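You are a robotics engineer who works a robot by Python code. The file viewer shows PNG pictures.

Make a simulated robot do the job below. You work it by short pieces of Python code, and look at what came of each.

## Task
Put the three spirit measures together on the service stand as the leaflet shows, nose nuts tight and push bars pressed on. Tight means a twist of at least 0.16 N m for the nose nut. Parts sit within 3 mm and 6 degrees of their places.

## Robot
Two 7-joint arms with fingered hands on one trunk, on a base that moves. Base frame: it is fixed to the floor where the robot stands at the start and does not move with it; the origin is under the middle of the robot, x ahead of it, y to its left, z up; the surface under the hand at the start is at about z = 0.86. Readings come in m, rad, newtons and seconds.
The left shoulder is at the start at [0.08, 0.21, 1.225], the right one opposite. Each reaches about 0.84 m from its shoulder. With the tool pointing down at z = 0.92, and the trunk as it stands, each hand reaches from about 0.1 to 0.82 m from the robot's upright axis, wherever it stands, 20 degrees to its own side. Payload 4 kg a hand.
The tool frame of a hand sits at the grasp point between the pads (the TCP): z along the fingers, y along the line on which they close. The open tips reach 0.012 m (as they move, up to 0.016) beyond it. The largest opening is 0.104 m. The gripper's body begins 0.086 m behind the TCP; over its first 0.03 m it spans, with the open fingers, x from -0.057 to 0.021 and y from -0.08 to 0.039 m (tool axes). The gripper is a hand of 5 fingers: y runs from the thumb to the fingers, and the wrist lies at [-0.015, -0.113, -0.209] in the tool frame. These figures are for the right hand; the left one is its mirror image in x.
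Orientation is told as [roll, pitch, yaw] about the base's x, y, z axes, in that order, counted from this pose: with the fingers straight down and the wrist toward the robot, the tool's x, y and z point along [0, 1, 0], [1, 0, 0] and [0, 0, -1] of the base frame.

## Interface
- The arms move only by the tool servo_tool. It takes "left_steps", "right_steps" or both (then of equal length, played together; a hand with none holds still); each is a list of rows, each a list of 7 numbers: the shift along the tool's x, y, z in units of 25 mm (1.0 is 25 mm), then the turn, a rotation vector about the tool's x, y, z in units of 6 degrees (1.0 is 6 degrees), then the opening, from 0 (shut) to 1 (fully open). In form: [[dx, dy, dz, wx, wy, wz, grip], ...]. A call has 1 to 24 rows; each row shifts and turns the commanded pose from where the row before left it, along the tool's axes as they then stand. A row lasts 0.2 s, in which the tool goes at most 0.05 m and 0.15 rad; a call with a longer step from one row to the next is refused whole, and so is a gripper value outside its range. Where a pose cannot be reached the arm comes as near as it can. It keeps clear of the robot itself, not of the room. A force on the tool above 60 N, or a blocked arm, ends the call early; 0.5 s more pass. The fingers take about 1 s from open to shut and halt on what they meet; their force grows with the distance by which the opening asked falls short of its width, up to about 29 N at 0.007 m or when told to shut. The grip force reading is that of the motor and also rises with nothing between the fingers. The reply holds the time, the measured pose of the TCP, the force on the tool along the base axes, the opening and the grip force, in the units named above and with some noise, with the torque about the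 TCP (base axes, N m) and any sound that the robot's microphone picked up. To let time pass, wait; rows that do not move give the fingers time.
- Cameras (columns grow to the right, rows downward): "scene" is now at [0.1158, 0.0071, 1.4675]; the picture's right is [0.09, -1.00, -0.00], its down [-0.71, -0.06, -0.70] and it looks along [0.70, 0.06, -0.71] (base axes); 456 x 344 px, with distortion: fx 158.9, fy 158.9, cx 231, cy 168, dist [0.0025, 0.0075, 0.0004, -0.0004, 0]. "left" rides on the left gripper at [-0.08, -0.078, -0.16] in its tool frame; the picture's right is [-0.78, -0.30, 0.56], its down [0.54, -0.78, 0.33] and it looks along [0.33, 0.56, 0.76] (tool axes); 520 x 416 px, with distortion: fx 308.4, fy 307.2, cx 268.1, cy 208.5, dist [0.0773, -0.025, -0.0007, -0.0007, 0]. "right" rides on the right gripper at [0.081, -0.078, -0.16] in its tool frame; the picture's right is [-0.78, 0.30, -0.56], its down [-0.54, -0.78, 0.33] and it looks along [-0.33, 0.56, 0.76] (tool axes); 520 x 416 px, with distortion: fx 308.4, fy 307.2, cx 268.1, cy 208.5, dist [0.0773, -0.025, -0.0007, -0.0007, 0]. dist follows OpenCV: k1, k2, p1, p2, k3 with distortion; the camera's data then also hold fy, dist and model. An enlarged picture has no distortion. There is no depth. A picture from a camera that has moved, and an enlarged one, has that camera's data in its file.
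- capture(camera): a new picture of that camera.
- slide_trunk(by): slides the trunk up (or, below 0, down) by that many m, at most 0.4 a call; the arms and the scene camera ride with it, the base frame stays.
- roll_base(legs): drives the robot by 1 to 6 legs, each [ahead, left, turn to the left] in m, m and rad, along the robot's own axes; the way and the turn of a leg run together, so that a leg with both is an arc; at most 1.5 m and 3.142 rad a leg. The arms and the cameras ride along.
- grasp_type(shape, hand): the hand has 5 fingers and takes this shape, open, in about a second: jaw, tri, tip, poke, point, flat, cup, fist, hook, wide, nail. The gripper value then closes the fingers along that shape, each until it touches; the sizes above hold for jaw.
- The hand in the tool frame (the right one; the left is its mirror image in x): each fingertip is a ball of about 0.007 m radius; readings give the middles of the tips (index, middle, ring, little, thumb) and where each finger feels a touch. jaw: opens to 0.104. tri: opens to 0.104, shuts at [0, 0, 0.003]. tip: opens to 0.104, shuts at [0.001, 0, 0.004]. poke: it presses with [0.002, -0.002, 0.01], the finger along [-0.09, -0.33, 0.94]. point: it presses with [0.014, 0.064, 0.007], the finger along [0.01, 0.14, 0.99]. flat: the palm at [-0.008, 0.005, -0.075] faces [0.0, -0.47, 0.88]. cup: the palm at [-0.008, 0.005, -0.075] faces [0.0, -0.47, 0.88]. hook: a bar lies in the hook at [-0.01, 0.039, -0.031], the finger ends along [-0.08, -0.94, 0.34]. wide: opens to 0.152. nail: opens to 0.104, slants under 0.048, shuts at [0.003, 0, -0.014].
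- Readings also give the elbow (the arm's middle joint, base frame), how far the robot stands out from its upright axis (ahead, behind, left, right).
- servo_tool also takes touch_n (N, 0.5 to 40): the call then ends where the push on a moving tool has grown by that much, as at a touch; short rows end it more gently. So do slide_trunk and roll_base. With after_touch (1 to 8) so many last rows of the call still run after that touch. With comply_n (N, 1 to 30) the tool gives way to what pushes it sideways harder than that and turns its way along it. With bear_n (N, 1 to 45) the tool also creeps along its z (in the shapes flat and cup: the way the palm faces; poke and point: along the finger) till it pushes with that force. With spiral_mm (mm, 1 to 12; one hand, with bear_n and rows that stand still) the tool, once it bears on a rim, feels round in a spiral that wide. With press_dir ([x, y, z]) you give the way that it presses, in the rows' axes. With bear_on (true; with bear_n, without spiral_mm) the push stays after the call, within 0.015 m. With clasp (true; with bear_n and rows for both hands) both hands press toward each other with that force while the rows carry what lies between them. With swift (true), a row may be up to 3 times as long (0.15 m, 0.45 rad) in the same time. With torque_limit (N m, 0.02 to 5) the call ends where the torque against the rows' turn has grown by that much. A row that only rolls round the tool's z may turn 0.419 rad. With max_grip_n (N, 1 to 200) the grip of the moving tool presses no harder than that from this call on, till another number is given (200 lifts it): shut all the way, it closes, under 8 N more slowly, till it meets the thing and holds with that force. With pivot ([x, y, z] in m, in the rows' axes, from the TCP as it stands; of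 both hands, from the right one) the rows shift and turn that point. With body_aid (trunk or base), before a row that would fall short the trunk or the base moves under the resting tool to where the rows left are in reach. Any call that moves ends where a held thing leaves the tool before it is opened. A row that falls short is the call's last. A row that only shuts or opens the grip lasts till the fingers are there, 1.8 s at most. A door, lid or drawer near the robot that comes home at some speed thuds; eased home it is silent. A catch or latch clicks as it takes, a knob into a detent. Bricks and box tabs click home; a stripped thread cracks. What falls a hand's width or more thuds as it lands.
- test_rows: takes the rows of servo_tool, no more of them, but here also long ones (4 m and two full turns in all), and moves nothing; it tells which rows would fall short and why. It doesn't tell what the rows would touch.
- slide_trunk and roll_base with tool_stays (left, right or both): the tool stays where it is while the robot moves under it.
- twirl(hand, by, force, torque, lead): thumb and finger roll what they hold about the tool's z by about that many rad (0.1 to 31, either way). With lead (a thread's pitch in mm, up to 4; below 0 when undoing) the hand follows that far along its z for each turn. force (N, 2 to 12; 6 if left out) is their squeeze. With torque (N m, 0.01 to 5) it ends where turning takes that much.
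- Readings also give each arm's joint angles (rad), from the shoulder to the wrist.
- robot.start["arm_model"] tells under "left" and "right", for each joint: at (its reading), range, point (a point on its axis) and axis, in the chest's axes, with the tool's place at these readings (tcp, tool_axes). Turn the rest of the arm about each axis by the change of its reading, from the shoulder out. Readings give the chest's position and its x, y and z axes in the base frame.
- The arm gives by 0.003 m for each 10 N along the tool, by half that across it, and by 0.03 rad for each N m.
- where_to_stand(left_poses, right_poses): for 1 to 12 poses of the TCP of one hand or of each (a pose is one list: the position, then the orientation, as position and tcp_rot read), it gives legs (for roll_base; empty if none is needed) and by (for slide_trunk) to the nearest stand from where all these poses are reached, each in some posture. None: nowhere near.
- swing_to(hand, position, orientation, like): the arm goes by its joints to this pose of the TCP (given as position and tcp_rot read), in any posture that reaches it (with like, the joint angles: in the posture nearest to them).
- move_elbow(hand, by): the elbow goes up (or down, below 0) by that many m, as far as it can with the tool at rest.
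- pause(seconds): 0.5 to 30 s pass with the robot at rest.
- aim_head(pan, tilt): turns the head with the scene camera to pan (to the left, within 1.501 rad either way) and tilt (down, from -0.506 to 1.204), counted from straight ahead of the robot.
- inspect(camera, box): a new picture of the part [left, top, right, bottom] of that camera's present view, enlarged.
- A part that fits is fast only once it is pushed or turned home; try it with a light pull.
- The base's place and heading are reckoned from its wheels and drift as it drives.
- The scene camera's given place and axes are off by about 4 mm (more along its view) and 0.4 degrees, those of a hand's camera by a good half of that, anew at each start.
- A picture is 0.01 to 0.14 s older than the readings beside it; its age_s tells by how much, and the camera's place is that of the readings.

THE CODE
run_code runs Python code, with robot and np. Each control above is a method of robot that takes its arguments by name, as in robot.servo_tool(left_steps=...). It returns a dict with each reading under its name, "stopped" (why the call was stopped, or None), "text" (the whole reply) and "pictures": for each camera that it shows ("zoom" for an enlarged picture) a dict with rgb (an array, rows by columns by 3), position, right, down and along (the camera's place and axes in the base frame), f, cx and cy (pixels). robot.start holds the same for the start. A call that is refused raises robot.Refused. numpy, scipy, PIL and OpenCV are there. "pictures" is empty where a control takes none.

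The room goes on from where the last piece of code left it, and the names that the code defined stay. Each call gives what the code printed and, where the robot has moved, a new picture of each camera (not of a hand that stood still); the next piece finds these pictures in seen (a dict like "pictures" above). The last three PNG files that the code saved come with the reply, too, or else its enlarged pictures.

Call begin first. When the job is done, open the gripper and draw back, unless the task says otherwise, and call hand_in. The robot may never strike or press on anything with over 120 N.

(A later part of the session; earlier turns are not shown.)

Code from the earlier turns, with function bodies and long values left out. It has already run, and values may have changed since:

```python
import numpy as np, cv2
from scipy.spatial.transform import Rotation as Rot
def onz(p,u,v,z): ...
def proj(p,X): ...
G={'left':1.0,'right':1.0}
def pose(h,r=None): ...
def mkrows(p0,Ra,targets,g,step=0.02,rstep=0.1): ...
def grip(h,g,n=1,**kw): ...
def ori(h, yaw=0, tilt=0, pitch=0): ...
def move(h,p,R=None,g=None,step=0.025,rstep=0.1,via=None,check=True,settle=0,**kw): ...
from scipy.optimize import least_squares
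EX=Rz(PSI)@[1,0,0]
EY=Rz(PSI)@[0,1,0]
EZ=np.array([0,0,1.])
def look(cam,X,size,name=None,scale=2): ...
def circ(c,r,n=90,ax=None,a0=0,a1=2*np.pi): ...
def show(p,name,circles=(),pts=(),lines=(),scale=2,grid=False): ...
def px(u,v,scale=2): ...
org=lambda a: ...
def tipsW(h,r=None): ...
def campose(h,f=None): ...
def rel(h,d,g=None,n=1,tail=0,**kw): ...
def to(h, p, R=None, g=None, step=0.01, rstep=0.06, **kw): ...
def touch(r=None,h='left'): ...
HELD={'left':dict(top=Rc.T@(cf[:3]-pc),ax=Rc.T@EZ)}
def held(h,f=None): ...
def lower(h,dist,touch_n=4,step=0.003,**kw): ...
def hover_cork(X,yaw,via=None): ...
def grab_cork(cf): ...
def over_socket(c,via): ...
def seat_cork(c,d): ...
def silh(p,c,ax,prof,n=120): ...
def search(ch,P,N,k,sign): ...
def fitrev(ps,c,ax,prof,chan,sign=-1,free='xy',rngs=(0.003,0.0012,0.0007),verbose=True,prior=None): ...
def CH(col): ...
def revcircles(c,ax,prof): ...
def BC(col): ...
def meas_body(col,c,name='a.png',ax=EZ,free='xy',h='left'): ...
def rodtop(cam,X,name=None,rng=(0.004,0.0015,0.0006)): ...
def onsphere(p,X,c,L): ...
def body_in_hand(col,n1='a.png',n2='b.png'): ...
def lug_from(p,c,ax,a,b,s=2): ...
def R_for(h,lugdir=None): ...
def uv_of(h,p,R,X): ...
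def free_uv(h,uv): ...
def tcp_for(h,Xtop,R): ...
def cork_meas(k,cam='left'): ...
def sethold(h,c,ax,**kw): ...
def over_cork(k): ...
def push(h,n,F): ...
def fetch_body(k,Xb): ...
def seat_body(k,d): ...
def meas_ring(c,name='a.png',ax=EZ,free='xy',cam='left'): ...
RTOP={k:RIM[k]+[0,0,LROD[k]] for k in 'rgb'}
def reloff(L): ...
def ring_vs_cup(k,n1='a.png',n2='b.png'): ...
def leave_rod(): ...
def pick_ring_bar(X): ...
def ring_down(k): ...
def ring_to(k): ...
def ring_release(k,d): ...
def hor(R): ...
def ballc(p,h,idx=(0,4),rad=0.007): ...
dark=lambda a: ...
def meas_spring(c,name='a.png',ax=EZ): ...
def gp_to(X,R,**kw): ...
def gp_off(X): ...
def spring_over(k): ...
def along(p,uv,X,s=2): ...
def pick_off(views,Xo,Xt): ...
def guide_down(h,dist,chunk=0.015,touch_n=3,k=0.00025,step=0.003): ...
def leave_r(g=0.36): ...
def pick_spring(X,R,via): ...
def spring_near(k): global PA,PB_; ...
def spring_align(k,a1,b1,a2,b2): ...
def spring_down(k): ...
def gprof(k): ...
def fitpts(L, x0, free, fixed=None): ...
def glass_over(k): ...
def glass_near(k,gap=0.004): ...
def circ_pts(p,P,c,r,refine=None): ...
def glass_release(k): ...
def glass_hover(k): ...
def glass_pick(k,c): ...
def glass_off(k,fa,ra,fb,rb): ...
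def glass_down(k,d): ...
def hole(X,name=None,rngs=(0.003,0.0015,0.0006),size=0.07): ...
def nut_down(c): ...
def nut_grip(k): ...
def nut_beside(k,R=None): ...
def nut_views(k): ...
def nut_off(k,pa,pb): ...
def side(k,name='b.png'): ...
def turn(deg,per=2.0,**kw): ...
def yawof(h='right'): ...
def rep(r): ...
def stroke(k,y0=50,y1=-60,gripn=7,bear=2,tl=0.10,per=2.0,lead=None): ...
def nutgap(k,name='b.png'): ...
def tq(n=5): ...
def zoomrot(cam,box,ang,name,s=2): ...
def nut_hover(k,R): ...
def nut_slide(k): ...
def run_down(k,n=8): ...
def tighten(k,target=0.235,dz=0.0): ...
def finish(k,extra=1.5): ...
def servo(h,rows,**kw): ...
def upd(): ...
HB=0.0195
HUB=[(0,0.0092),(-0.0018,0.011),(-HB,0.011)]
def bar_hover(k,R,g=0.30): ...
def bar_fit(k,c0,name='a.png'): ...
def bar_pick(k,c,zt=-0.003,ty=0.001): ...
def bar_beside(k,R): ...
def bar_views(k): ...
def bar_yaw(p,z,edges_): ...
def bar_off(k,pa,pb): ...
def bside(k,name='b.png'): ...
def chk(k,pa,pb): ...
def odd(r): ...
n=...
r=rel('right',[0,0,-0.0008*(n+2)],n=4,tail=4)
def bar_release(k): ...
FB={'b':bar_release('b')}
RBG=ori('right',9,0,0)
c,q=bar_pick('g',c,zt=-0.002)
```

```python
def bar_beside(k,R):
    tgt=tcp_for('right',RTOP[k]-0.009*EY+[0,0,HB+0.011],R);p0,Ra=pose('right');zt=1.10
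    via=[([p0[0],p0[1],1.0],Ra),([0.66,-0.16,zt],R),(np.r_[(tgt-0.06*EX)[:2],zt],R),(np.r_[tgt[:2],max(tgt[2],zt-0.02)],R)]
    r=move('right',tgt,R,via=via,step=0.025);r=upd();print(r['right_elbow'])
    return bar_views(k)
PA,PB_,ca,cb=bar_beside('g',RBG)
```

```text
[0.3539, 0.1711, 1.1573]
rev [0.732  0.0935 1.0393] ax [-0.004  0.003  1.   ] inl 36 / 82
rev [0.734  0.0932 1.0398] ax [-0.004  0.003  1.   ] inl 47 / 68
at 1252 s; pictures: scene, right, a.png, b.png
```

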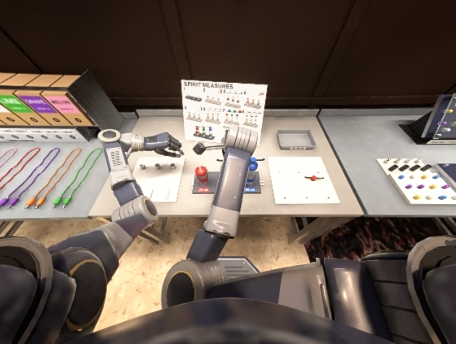

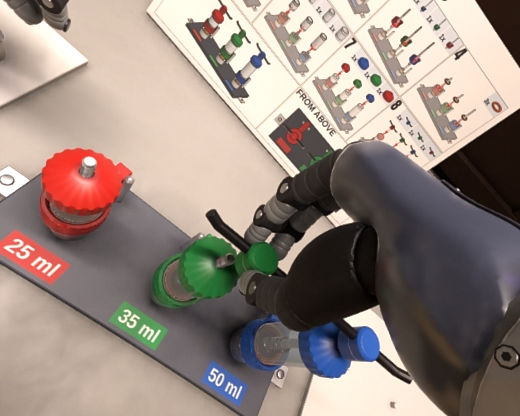

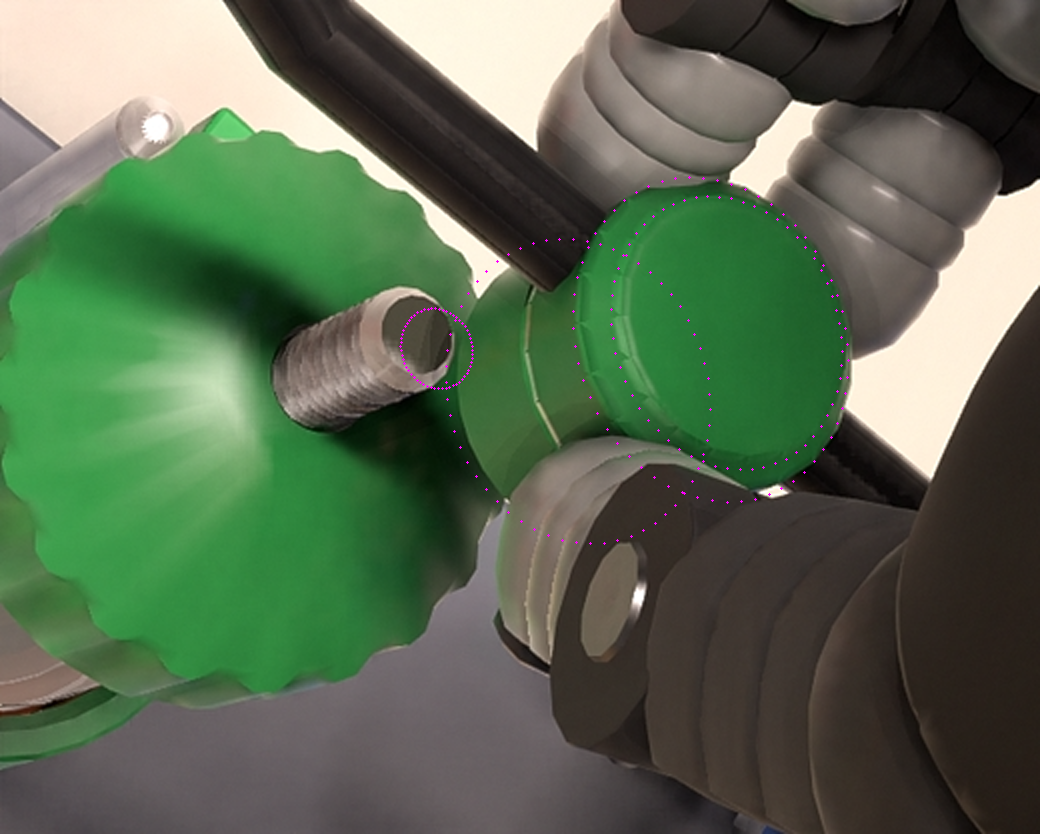

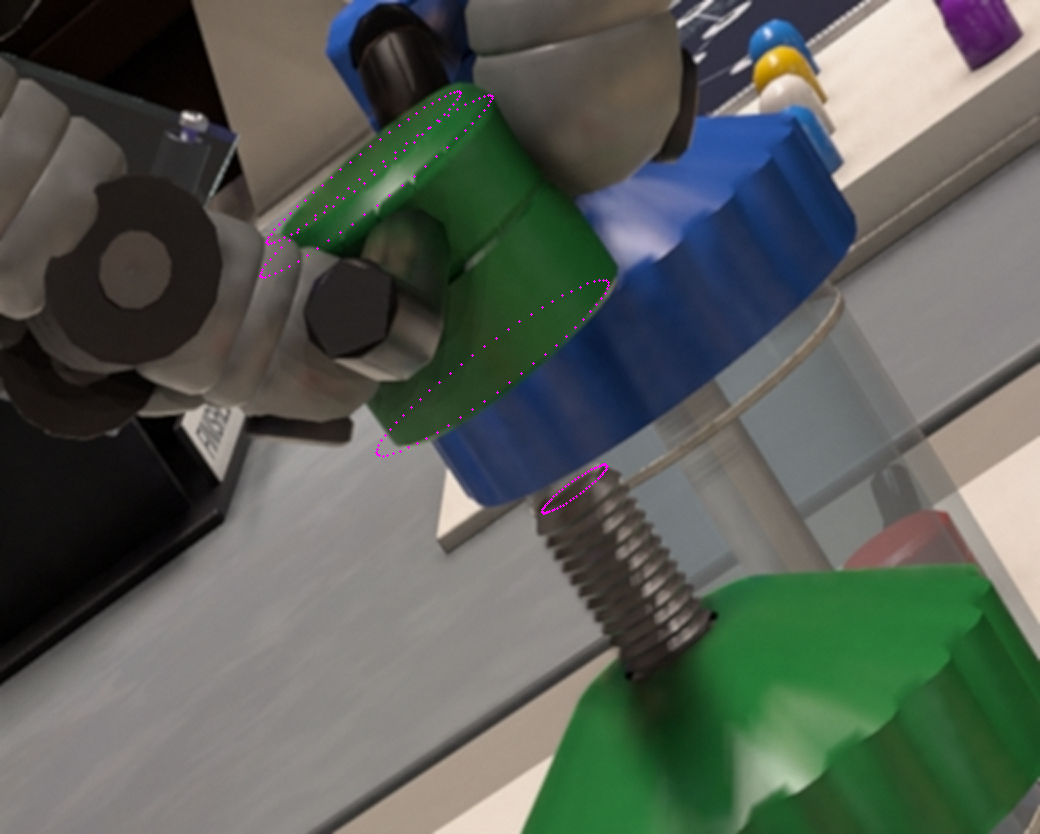

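```python
c,ax=held('right')
A3=look('right',c-[0,0,0.008]+0.012*EY,0.085);B3=look('left',c-[0,0,0.008],0.04)
show(A3,'a.png');show(B3,'b.png')
```

```text
at 1252 s; pictures: a.png, b.png
```

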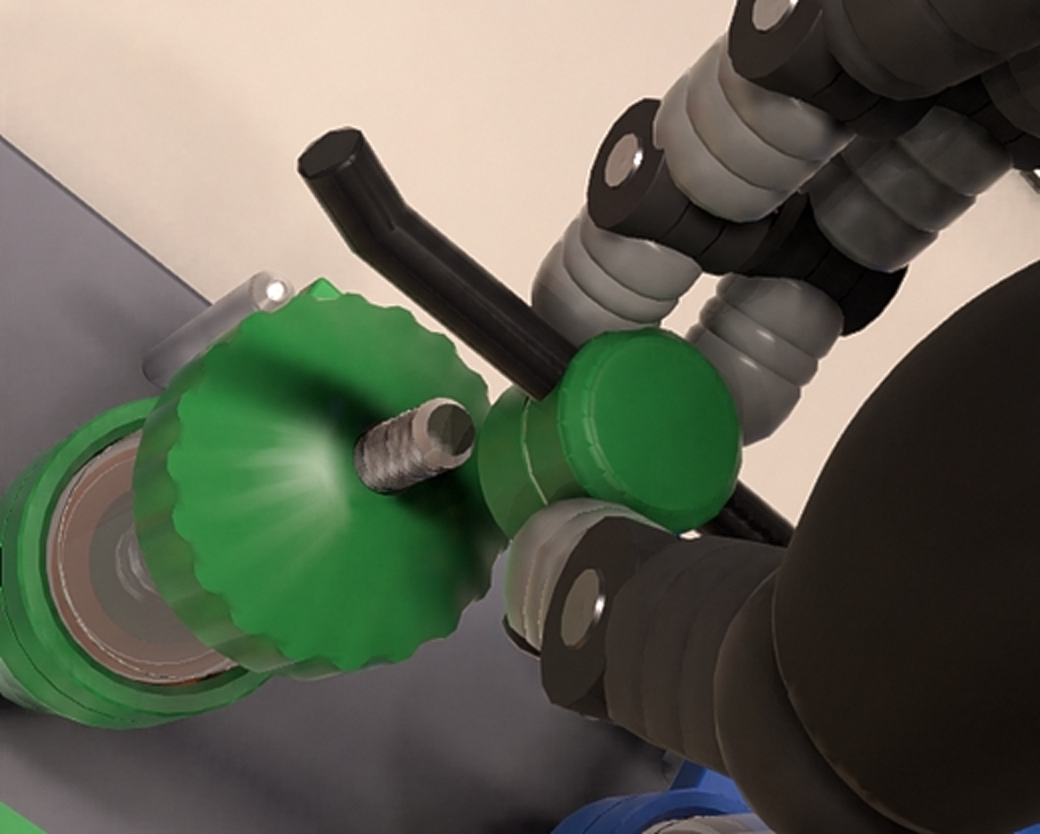

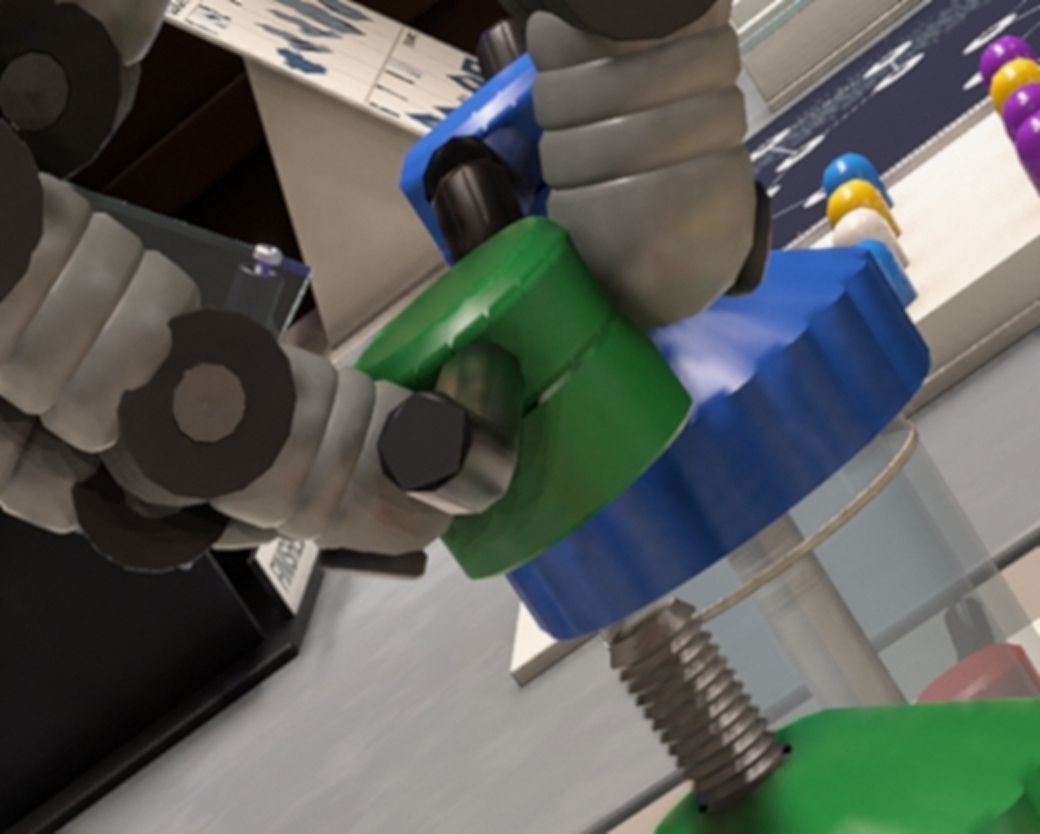

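```python
def barfit(A,Ap,B,Bp,c0):
    # Ap/Bp: dict tip, (far), top, bot
    Rs=np.stack([EX,EY,EZ],1)
    def cd(p,c,R,z,r,P):
        Qp=proj(p,circ(c+R[:,2]*z,r,720,R[:,2]));sc=np.linalg.norm(c-p['position'])/p['f']*1000
        return [np.min(np.linalg.norm(Qp-np.array(px(*uv)),axis=1))*sc for uv in P]
    def res(x):
        R=Rot.from_rotvec(x[3:6]).as_matrix()@Rs;o=[]
        for p,D,c in ((A,Ap,x[:3]),(B,Bp,x[:3]+np.array([x[6],0,x[7]]))):
            sc=np.linalg.norm(c-p['position'])/p['f']*1000
            for key,s in (('tip',1),('far',-1)):
                if key in D: o+=list((proj(p,c+R@np.array([0,s*0.0421,-0.0005]))-np.array(px(*D[key])))*sc*(1 if s>0 else 0.5))
            o+=cd(p,c,R,-0.0018,0.011,D.get('top',[]))+cd(p,c,R,-HB,0.011,D.get('bot',[]))
        return np.array(o+list((x[:3]-c0)*100))
    s=least_squares(res,np.r_[c0,0,0,0,0,0],x_scale=[1e-3]*3+[0.03]*3+[1e-3]*2,loss='soft_l1',f_scale=0.3,diff_step=None)
    x=s.x;print('c',x[:3],'rot deg about EX,EY,Z',np.degrees(Rs.T@x[3:6]).round(2),'leftoff',x[6:]*1000,'res',res(x).round(1))
    return x
x=barfit(A3,{'tip':(331,152),'top':[(645,327),(705,355),(742,440),(720,505),(675,533),(600,505),(558,415),(585,348)],'bot':[(478,450),(490,412),(510,388),(487,500),(505,535)]},
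 B3,{'tip':(422,441),'far':(470,180),'bot':[(692,405),(660,450),(600,512),(540,555),(478,578)],'top':[(570,235),(520,288),(450,345),(400,378),(357,366)]},c)
```

```text
c [0.7333 0.0931 1.0381] rot deg about EX,EY,Z [-3.49 -0.01 -1.76] leftoff [-0.2599  1.9248] res [ 0.3  0.3  0.4  0.2  0.2  0.4  0.2  0.4  0.3  0.5  0.   0.1  0.1  0.1  0.1  0.   0.1 -0.  -0.   0.1  0.   0.1  0.2  0.5  0.   0.2  0.4  0.5  0.   0.1 -0.
 -0.1]
at 1252 s; pictures: none, as the robot has not moved
```

```python
def spin(rv_deg,c=None):
    # turn the hand by a base-frame rotation vector (deg) about the held hub
    p0,Ra=pose('right');dR=Rot.from_rotvec(np.radians(rv_deg)).as_matrix()
    cc=p0+Ra@HELD['right']['top']
    rows=mkrows(p0,Ra,[(cc+dR@(p0-cc),dR@Ra)],G['right'],0.005,0.03)
    return servo('right',rows+[[0,0,0,0,0,0,G['right']]]*2)
spin(3.5*EX-1.5*EY+0.4*EZ)
sethold('right',held('right')[0],EZ)
c,ax=held('right')
A3=look('right',c-[0,0,0.008]+0.012*EY,0.085);B3=look('left',c-[0,0,0.016],0.05)
cb,_=fitrev([B3],c,ax,HUB,BC('g'),free='xz')
show(A3,'a.png');show(B3,'b.png',circles=revcircles(cb,EZ,HUB),lines=[(cb+s*0.011*EX,cb+s*0.011*EX-[0,0,0.02]) for s in (-1,1)])
```

```text
rev [0.7338 0.0926 1.0398] ax [0. 0. 1.] inl 49 / 95
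at 1253 s; pictures: scene, a.png, b.png
```

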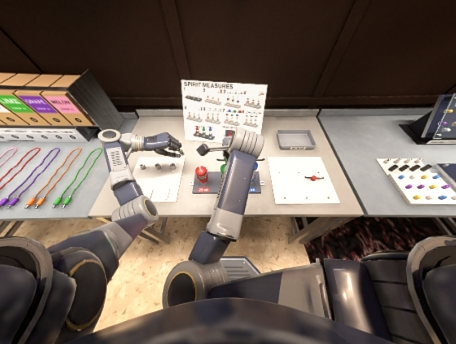

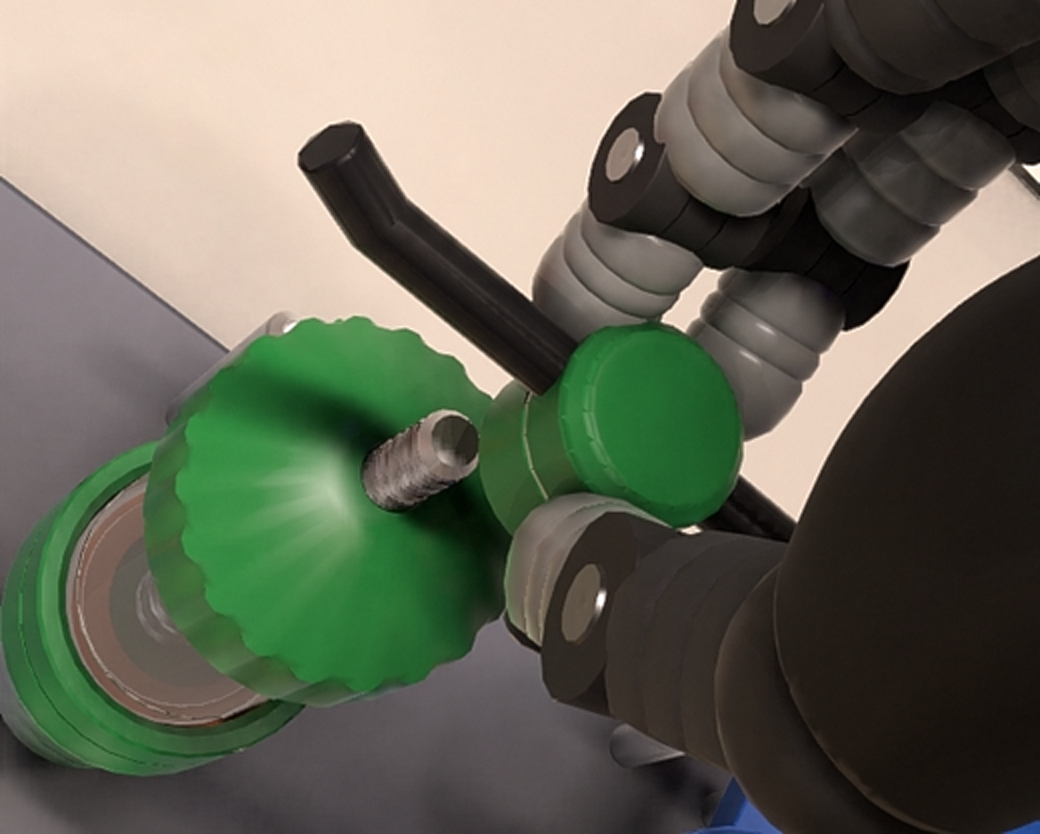

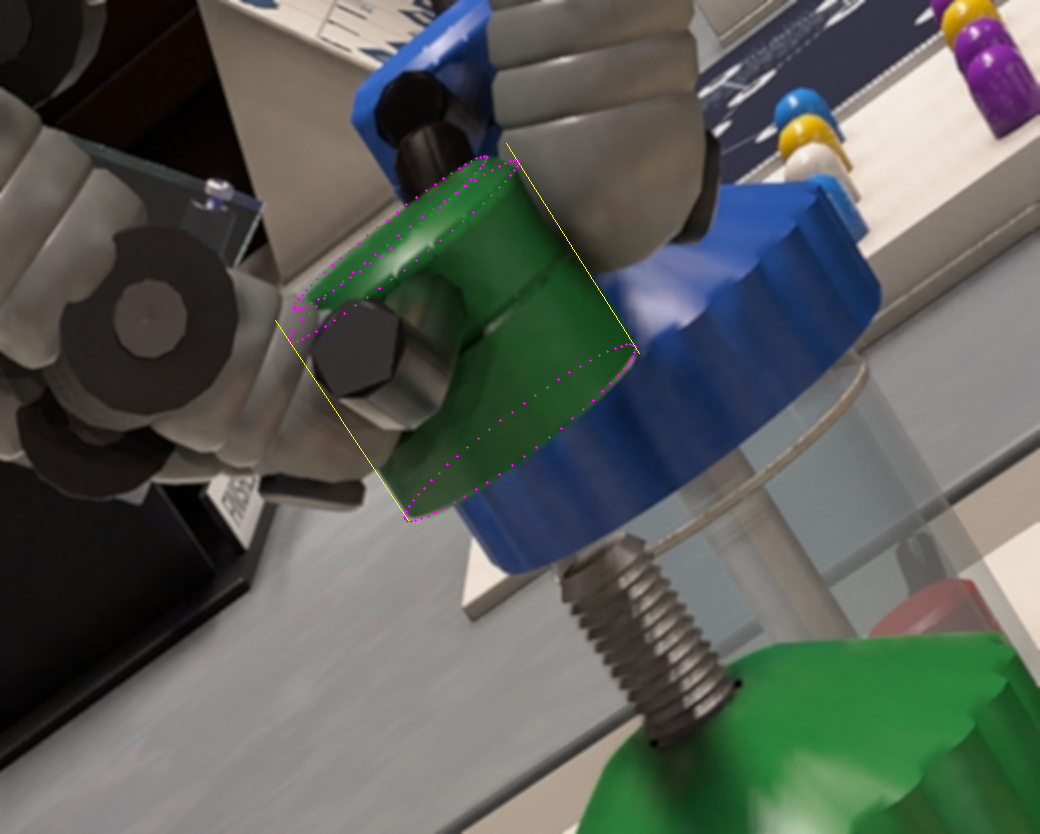

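```python
x=barfit(A3,{'tip':(331,147),'top':[(645,322),(705,350),(743,435),(721,500),(677,528),(600,500),(558,410),(586,343)],'bot':[(480,445),(492,405),(512,381),(488,495),(507,532)]},
 B3,{'tip':(355,346),'far':(432,152),'bot':[(637,352),(610,392),(545,447),(470,498),(412,519)],'top':[(517,168),(470,212),(400,268),(350,303)]},c)
Rb=Rot.from_rotvec(x[3:6]).as_matrix();ma=x[:3]-HB*Rb[:,2];mb=ma+[x[6],0,x[7]]
d,e=reloff([(A3['position'],ma,along(A3,(455,440),RTOP['g'])),(B3['position'],mb,along(B3,(597,556),RTOP['g']))]);print(d*1000,e)
sethold('right',x[:3],EZ)
rel('right',[-d[0],-d[1],-(d[2]-0.0025)],n=4,tail=2)
b,a,cb,ca=bside('g')
```

```text
c [0.7333 0.0924 1.0389] rot deg about EX,EY,Z [ 0.22 -0.01 -1.01] leftoff [0.2678 0.8276] res [ 0.5  0.3  0.4  0.2  0.1  0.4  0.1  0.1  0.1  0.5  0.2  0.2  0.   0.3  0.  -0.  -0.  -0.2 -0.1  0.1  0.3  0.4  0.5  0.   0.5  0.4  0.4  0.   0.2 -0.  -0.2]
[-0.0163 -9.8329 10.2547] [0.22, 0.22]
rev [0.7334 0.1026 1.0308] ax [ 0.002 -0.     1.   ] inl 52 / 97
rev [0.733  0.1027 1.0289] ax [ 0.002 -0.     1.   ] inl 42 / 78
at 1254 s; pictures: scene, right, b.png, a.png
```

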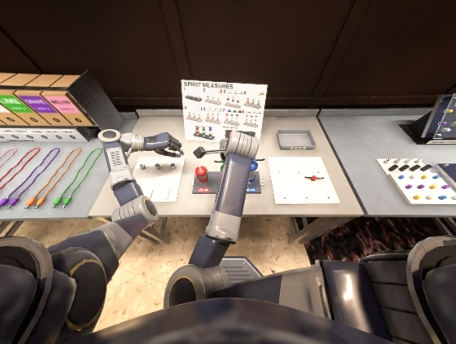

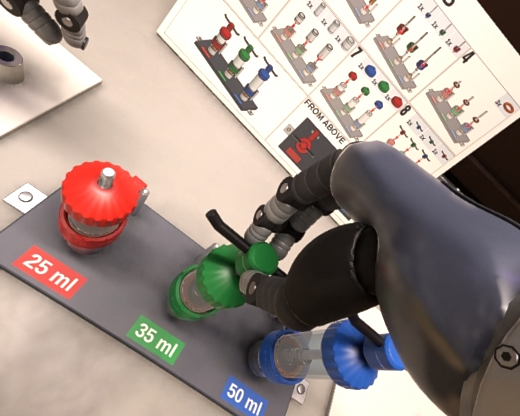

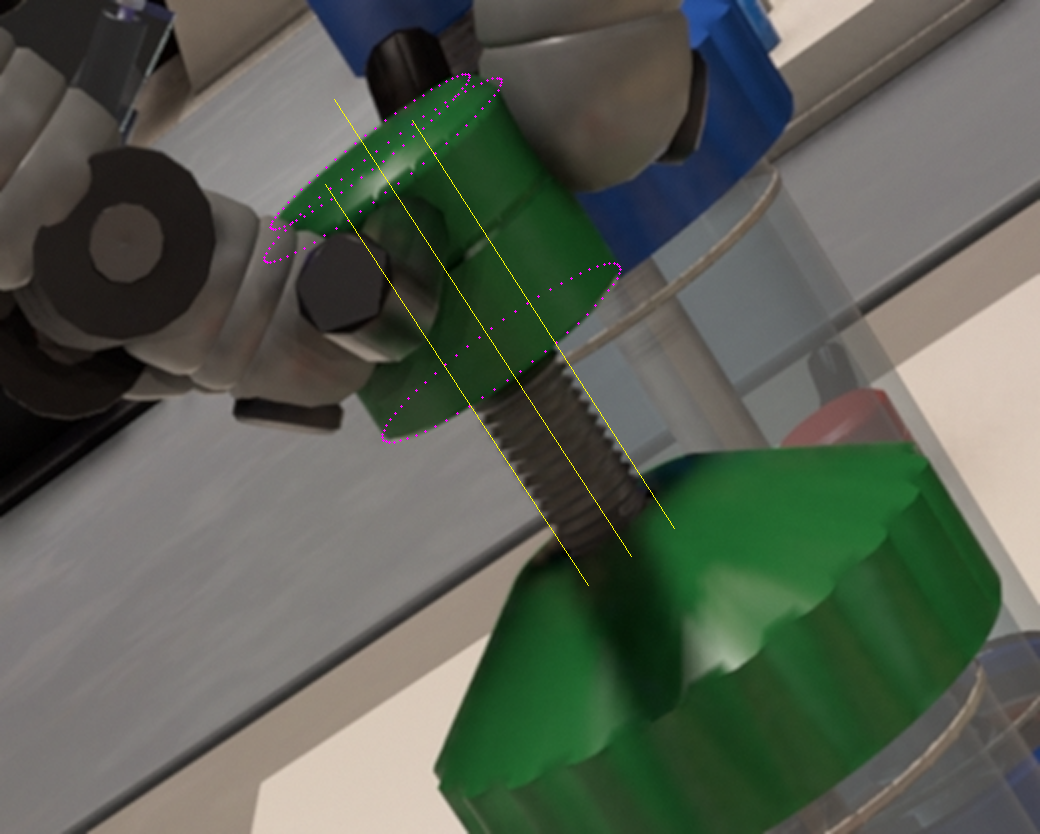

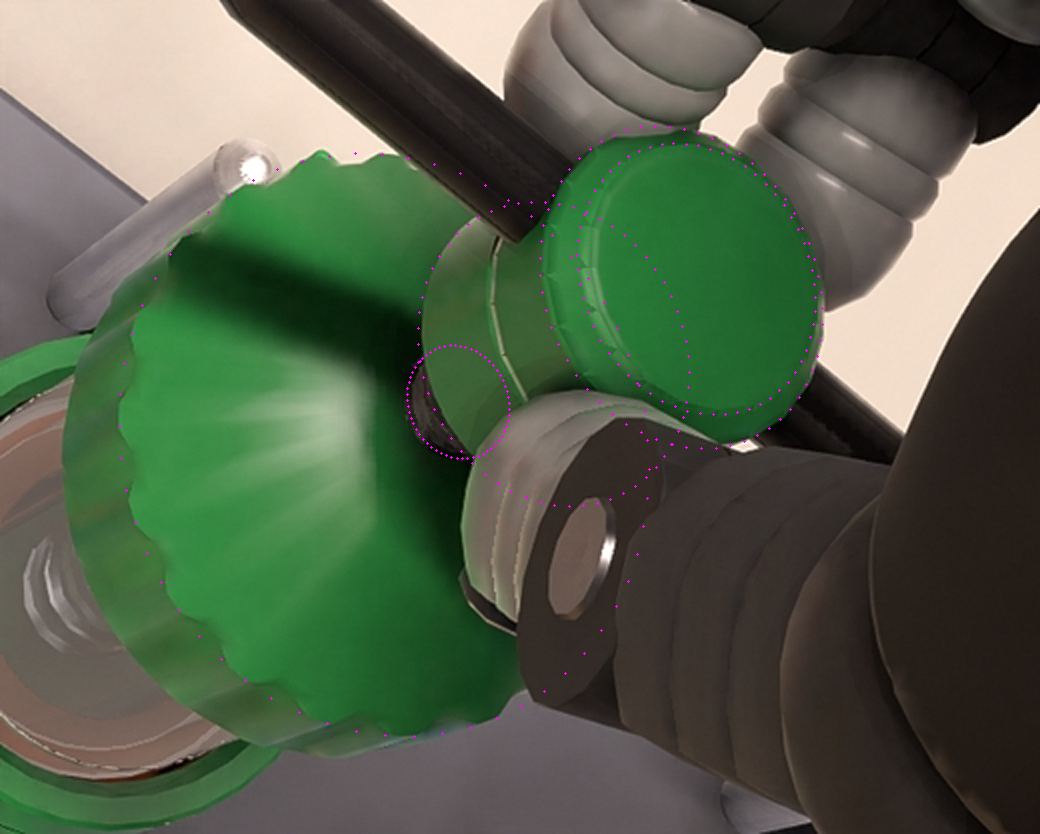

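```python
r=lower('right',0.014,2.5,step=0.001)
r=upd();print(r['right_mean force'],r['right_wrist_torque'])
b,a,cb,ca=bside('g')
```

```text
HEARD snap
lowered 10.6 of 14.0 mm stop: stopped in row 14 (right hand): the force on the tool changed by as much as was asked; the commanded pose now lies on the row's line, as far along as the tool got F [0.6, -0.8, 0.9] z 1.0182 []
[0.15, 0.18, 1.73] [0.02, 0.0, 0.03]
rev [0.734  0.1014 1.0198] ax [0.002 0.    1.   ] inl 50 / 95
rev [0.733  0.1013 1.0188] ax [0.002 0.    1.   ] inl 47 / 87
at 1258 s; pictures: scene, right, b.png, a.png
```

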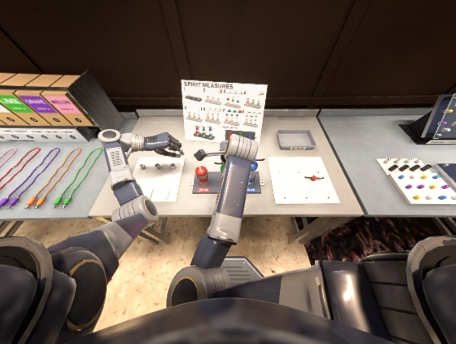

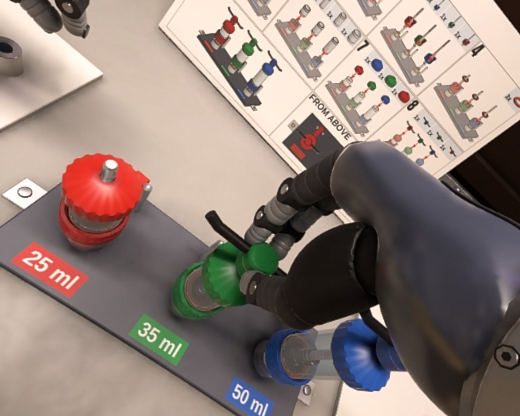

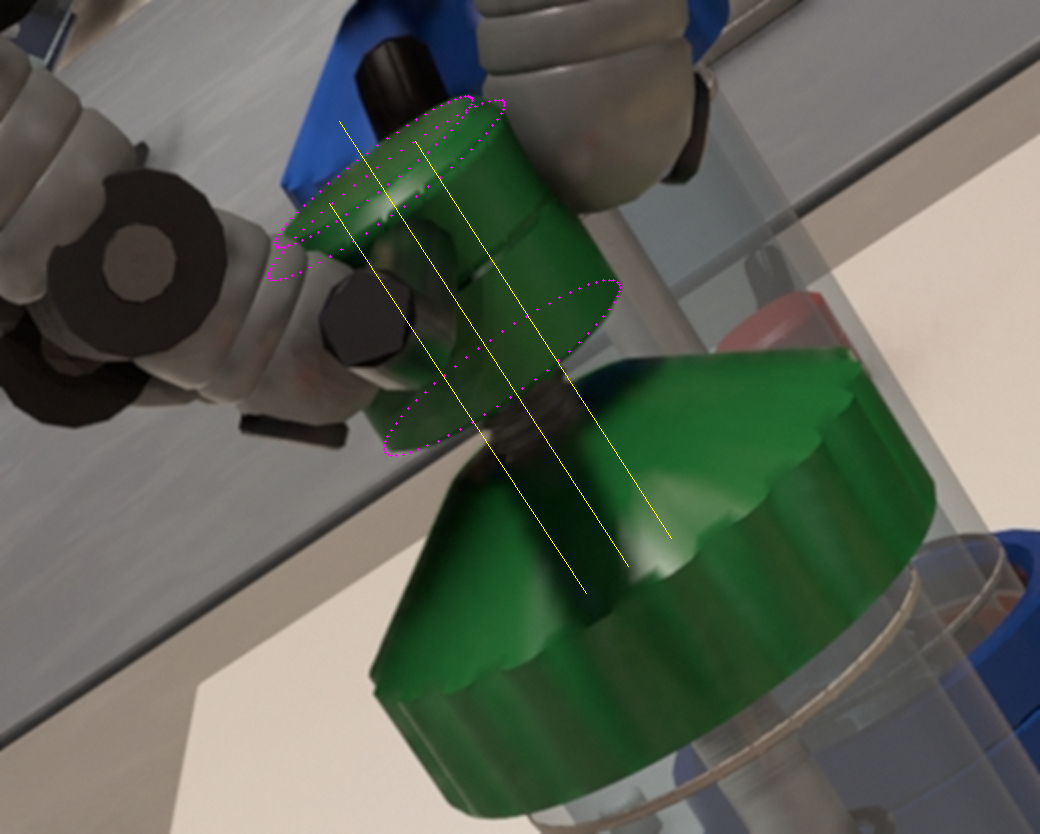

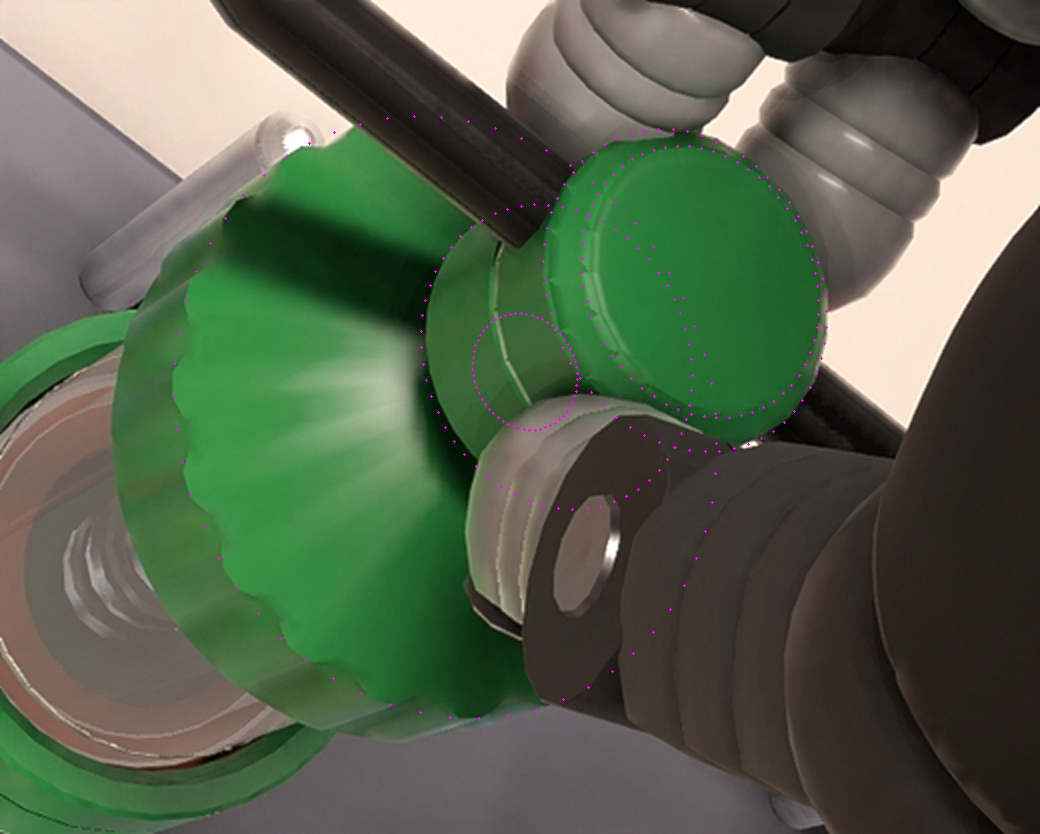

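```python
def bar_prove(k):
    grip('right',0.0,max_grip_n=20)
    z0=pose('right')[0][2]
    r=push('right',8,10);print('press',(z0-r['right_position'][2])*1000,r.get('right_mean force'),r['stopped'])
    grip('right',0.0,max_grip_n=12)
    n=0
    for i in range(10):
        r=rel('right',[0,0,0.0008],n=1,tail=3);F=r['right_mean force'];print(i,r['right_position'][2],F);n+=1
        if F[2]<-1.5: break
    b=bside(k,'b.png')
    r=rel('right',[0,0,-0.0008*2.5],n=3,tail=4);print(r['right_mean force'])
bar_prove('g')
FB['g']=bar_release('g')
RBR=ori('right',-3,0,0)
c,q=bar_hover('r',RBR,g=0.30)
```

```text
press 1.100000000000101 [0.32, 0.26, 8.44] None
0 1.018 [-0.14, -0.06, 7.96]
1 1.018 [0.1, 0.33, 7.94]
2 1.017 [0.08, -0.38, 5.52]
3 1.0171 [-0.16, 0.23, 4.25]
4 1.0171 [-0.1, -0.32, 2.98]
5 1.0174 [0.0, 0.1, 1.73]
6 1.0173 [0.52, 0.02, 2.06]
7 1.0176 [-0.1, 0.3, -0.26]
8 1.0173 [0.03, 0.04, -0.84]
9 1.0196 [0.3, 0.05, -1.17]
rev [0.7339 0.1024 1.021 ] ax [-0.005 -0.003  1.   ] inl 49 / 94
rev [0.7331 0.1025 1.0197] ax [-0.005 -0.003  1.   ] inl 40 / 87
[0.1, 0.05, 0.62]
rev [ 0.7147 -0.3037  0.8865] ax [0. 0. 1.] inl 46 / 107
in tool [0.0006 0.0003 0.0197]
at 1283 s; pictures: scene, right, b.png, c.png, a.png
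```

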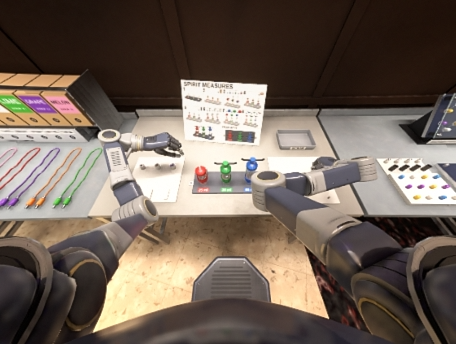

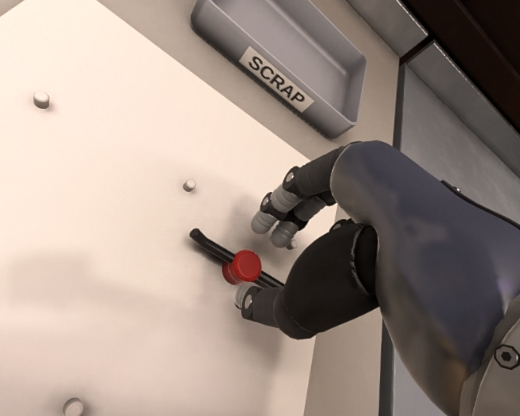

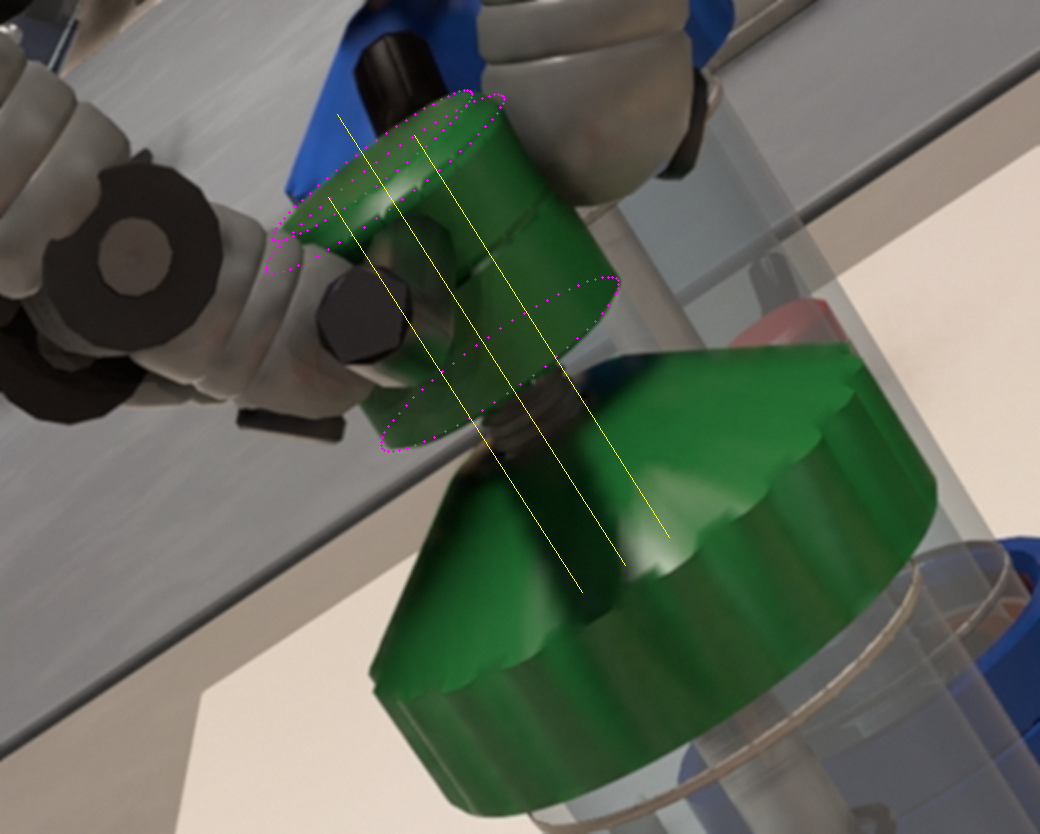

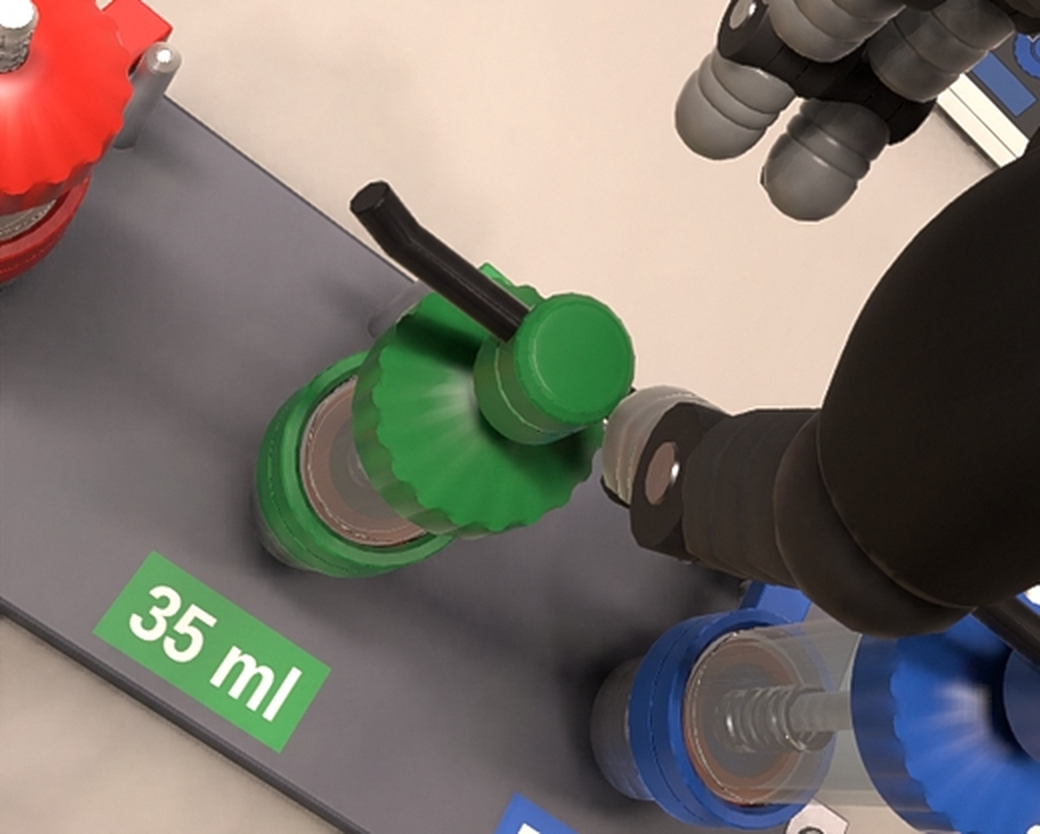

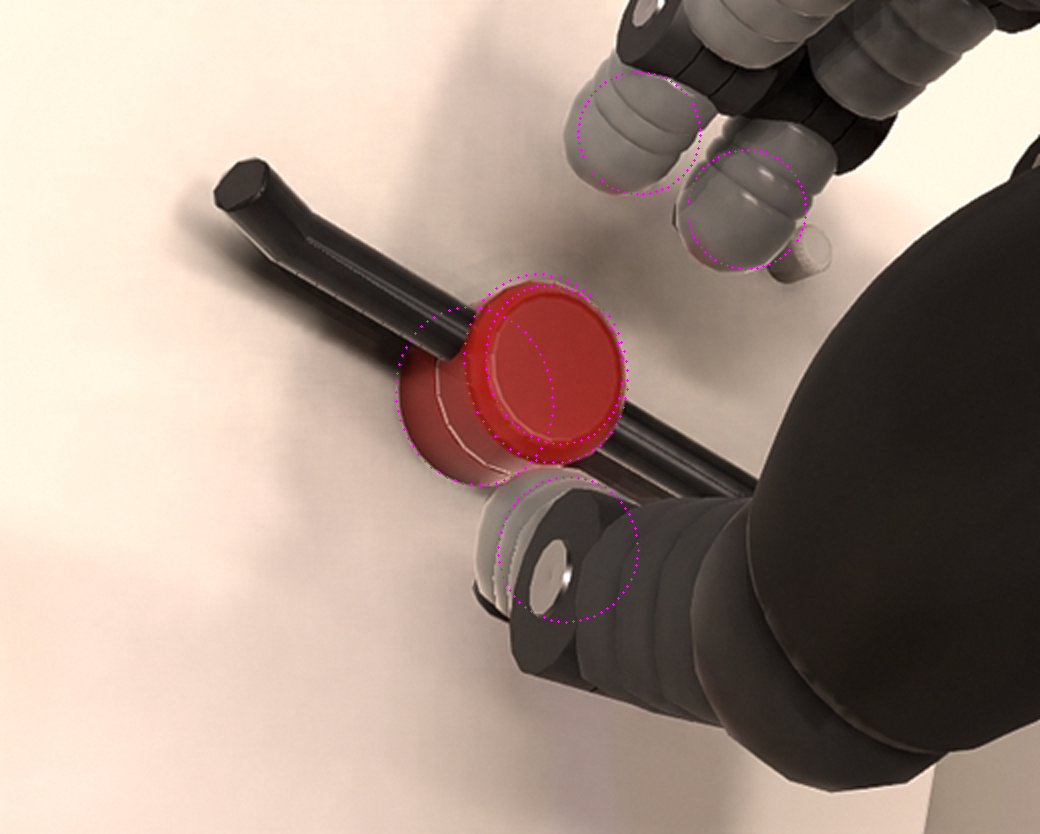

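```python
c,q=bar_pick('r',c,zt=-0.004)
PA,PB_,ca,cb=bar_beside('r',ori('right',-1,0,0))
c,ax=held('right')
A3=look('right',c-[0,0,0.008]+0.012*EY,0.085);B3=look('left',c-[0,0,0.016],0.05)
cb,_=fitrev([B3],c,ax,HUB,BC('r'),free='xz')
show(A3,'a.png');show(B3,'b.png',circles=revcircles(cb,EZ,HUB),lines=[(cb+s*0.011*EX,cb+s*0.011*EX-[0,0,0.02]) for s in (-1,1)])
```

```text
lowered 24.2 of 23.7 mm stop: None F [-0.5, 0.4, -0.1] z 0.8828 []
[0.5477, -0.0137, 1.1144] None
[[0.0061, 0.0091, 0.0037], [-0.0054, 0.01, 0.0045], None, None, [-0.0018, -0.0106, 0.0027]] 0.0131 10.0
[[0.0052, 0.0094, 0.0036], [-0.0057, 0.0095, 0.0039], None, None, [-0.0018, -0.0094, 0.003]] 12.3
rev [ 0.7143 -0.3062  0.9219] ax [0. 0. 1.] inl 53 / 87
in tool [ 0.0003 -0.0001 -0.004 ]
[0.3368, 0.1663, 1.1433]
rev [0.739  0.1995 1.0209] ax [-0.005  0.003  1.   ] inl 53 / 83
rev [0.7425 0.1992 1.0215] ax [-0.005  0.003  1.   ] inl 82 / 103
rev [0.7425 0.1992 1.0215] ax [-0.005  0.003  1.   ] inl 76 / 103
at 1298 s; pictures: scene, right, a.png, b.png
```

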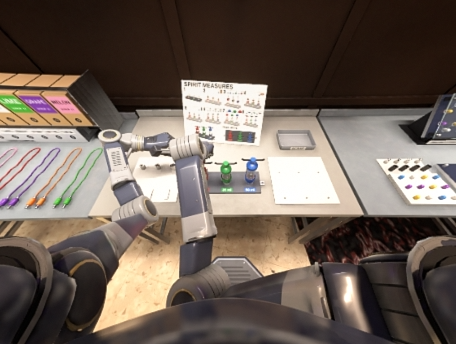

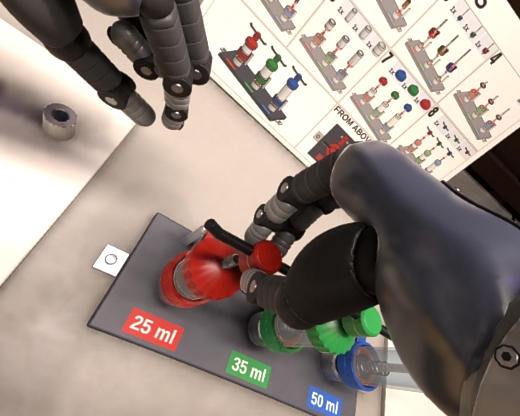

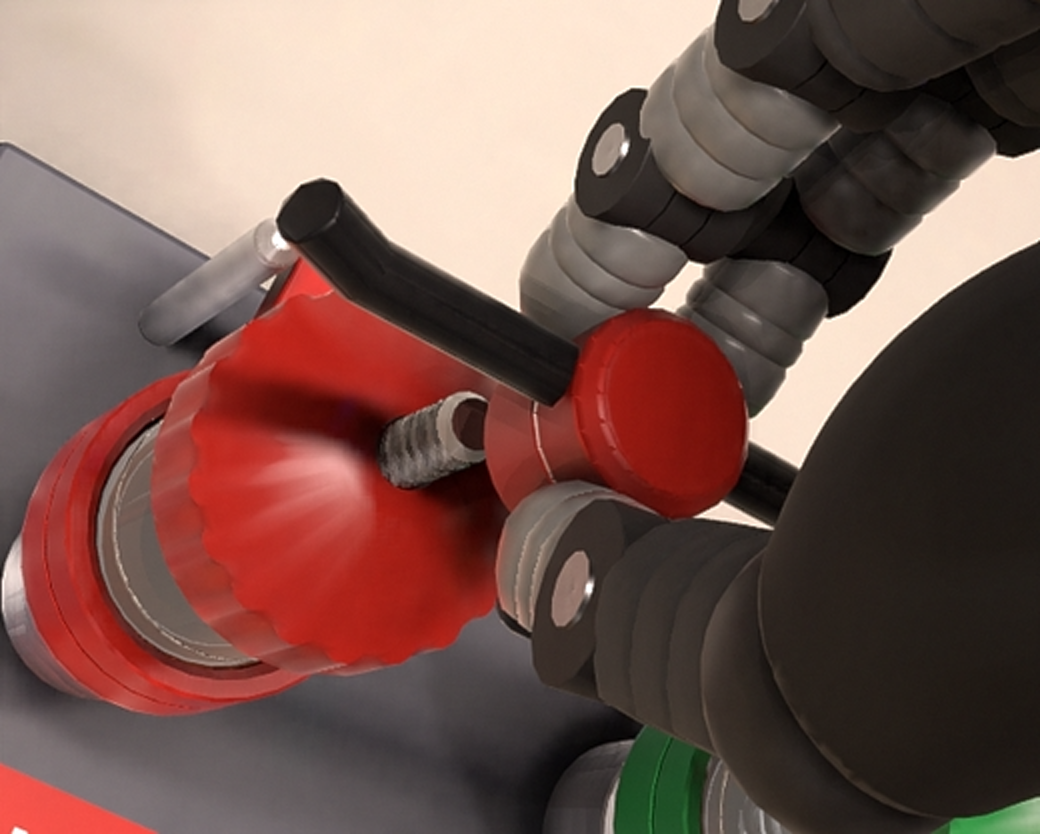

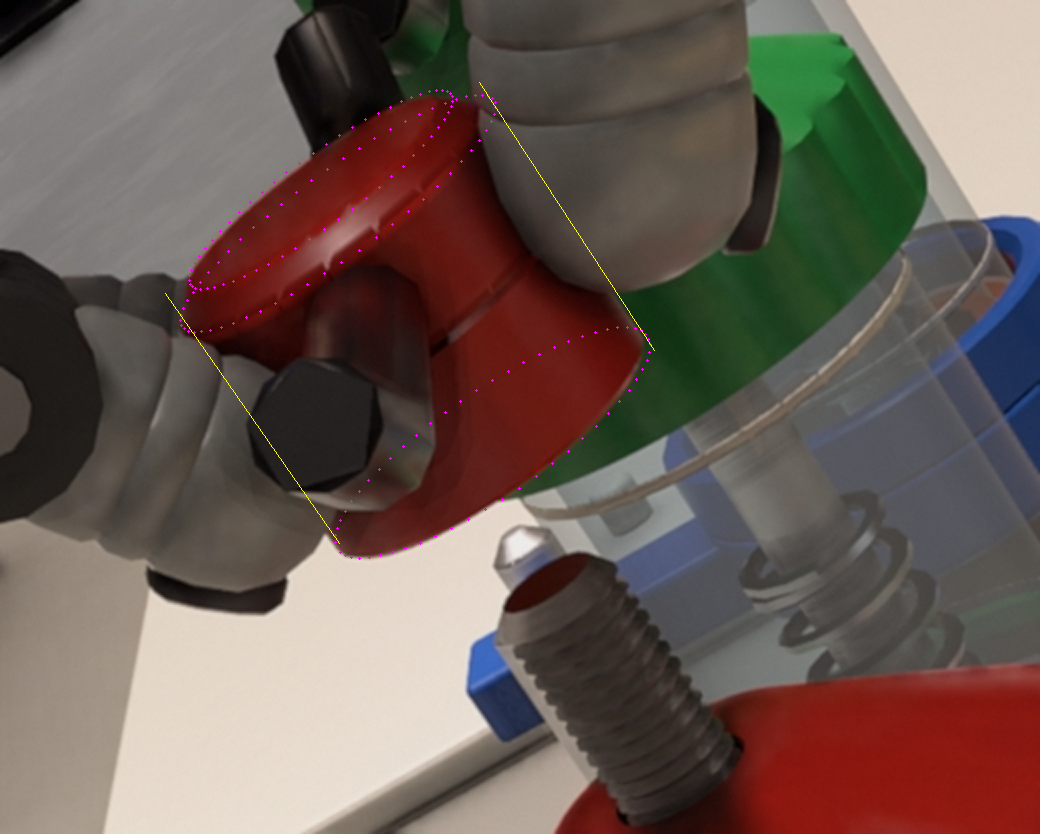

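```python
x=barfit(A3,{'tip':(311,211),'top':[(650,307),(715,340),(749,425),(728,490),(675,520),(610,485),(572,400),(595,328)],'bot':[(486,425),(497,385),(492,475),(508,512)]},
 B3,{'tip':(317,425),'far':(325,42),'bot':[(645,345),(620,398),(555,462),(460,525),(370,556),(345,550)],'top':[(420,195),(330,265),(240,322),(190,330)]},c)
Rb=Rot.from_rotvec(x[3:6]).as_matrix();ma=x[:3]-HB*Rb[:,2];mb=ma+[x[6],0,x[7]]
d,e=reloff([(A3['position'],ma,along(A3,(475,424),RTOP['r'])),(B3['position'],mb,along(B3,(548,583),RTOP['r']))]);print(d*1000,e)
```

```text
c [0.7401 0.1986 1.0199] rot deg about EX,EY,Z [0.04 1.   2.2 ] leftoff [2.618  1.5178] res [ 0.2  0.   0.1  0.1  0.1  0.3  0.1  0.3  0.1  0.   0.2  0.   0.3  0.1  0.  -0.1 -0.1 -0.4  0.1  0.2  0.1  0.2  0.3  0.1  0.2  0.2  0.   0.1  0.1 -0.1 -0.1]
[-0.9255 -8.7046  7.1442] [0.1, 0.1]
at 1298 s; pictures: none, as the robot has not moved
```

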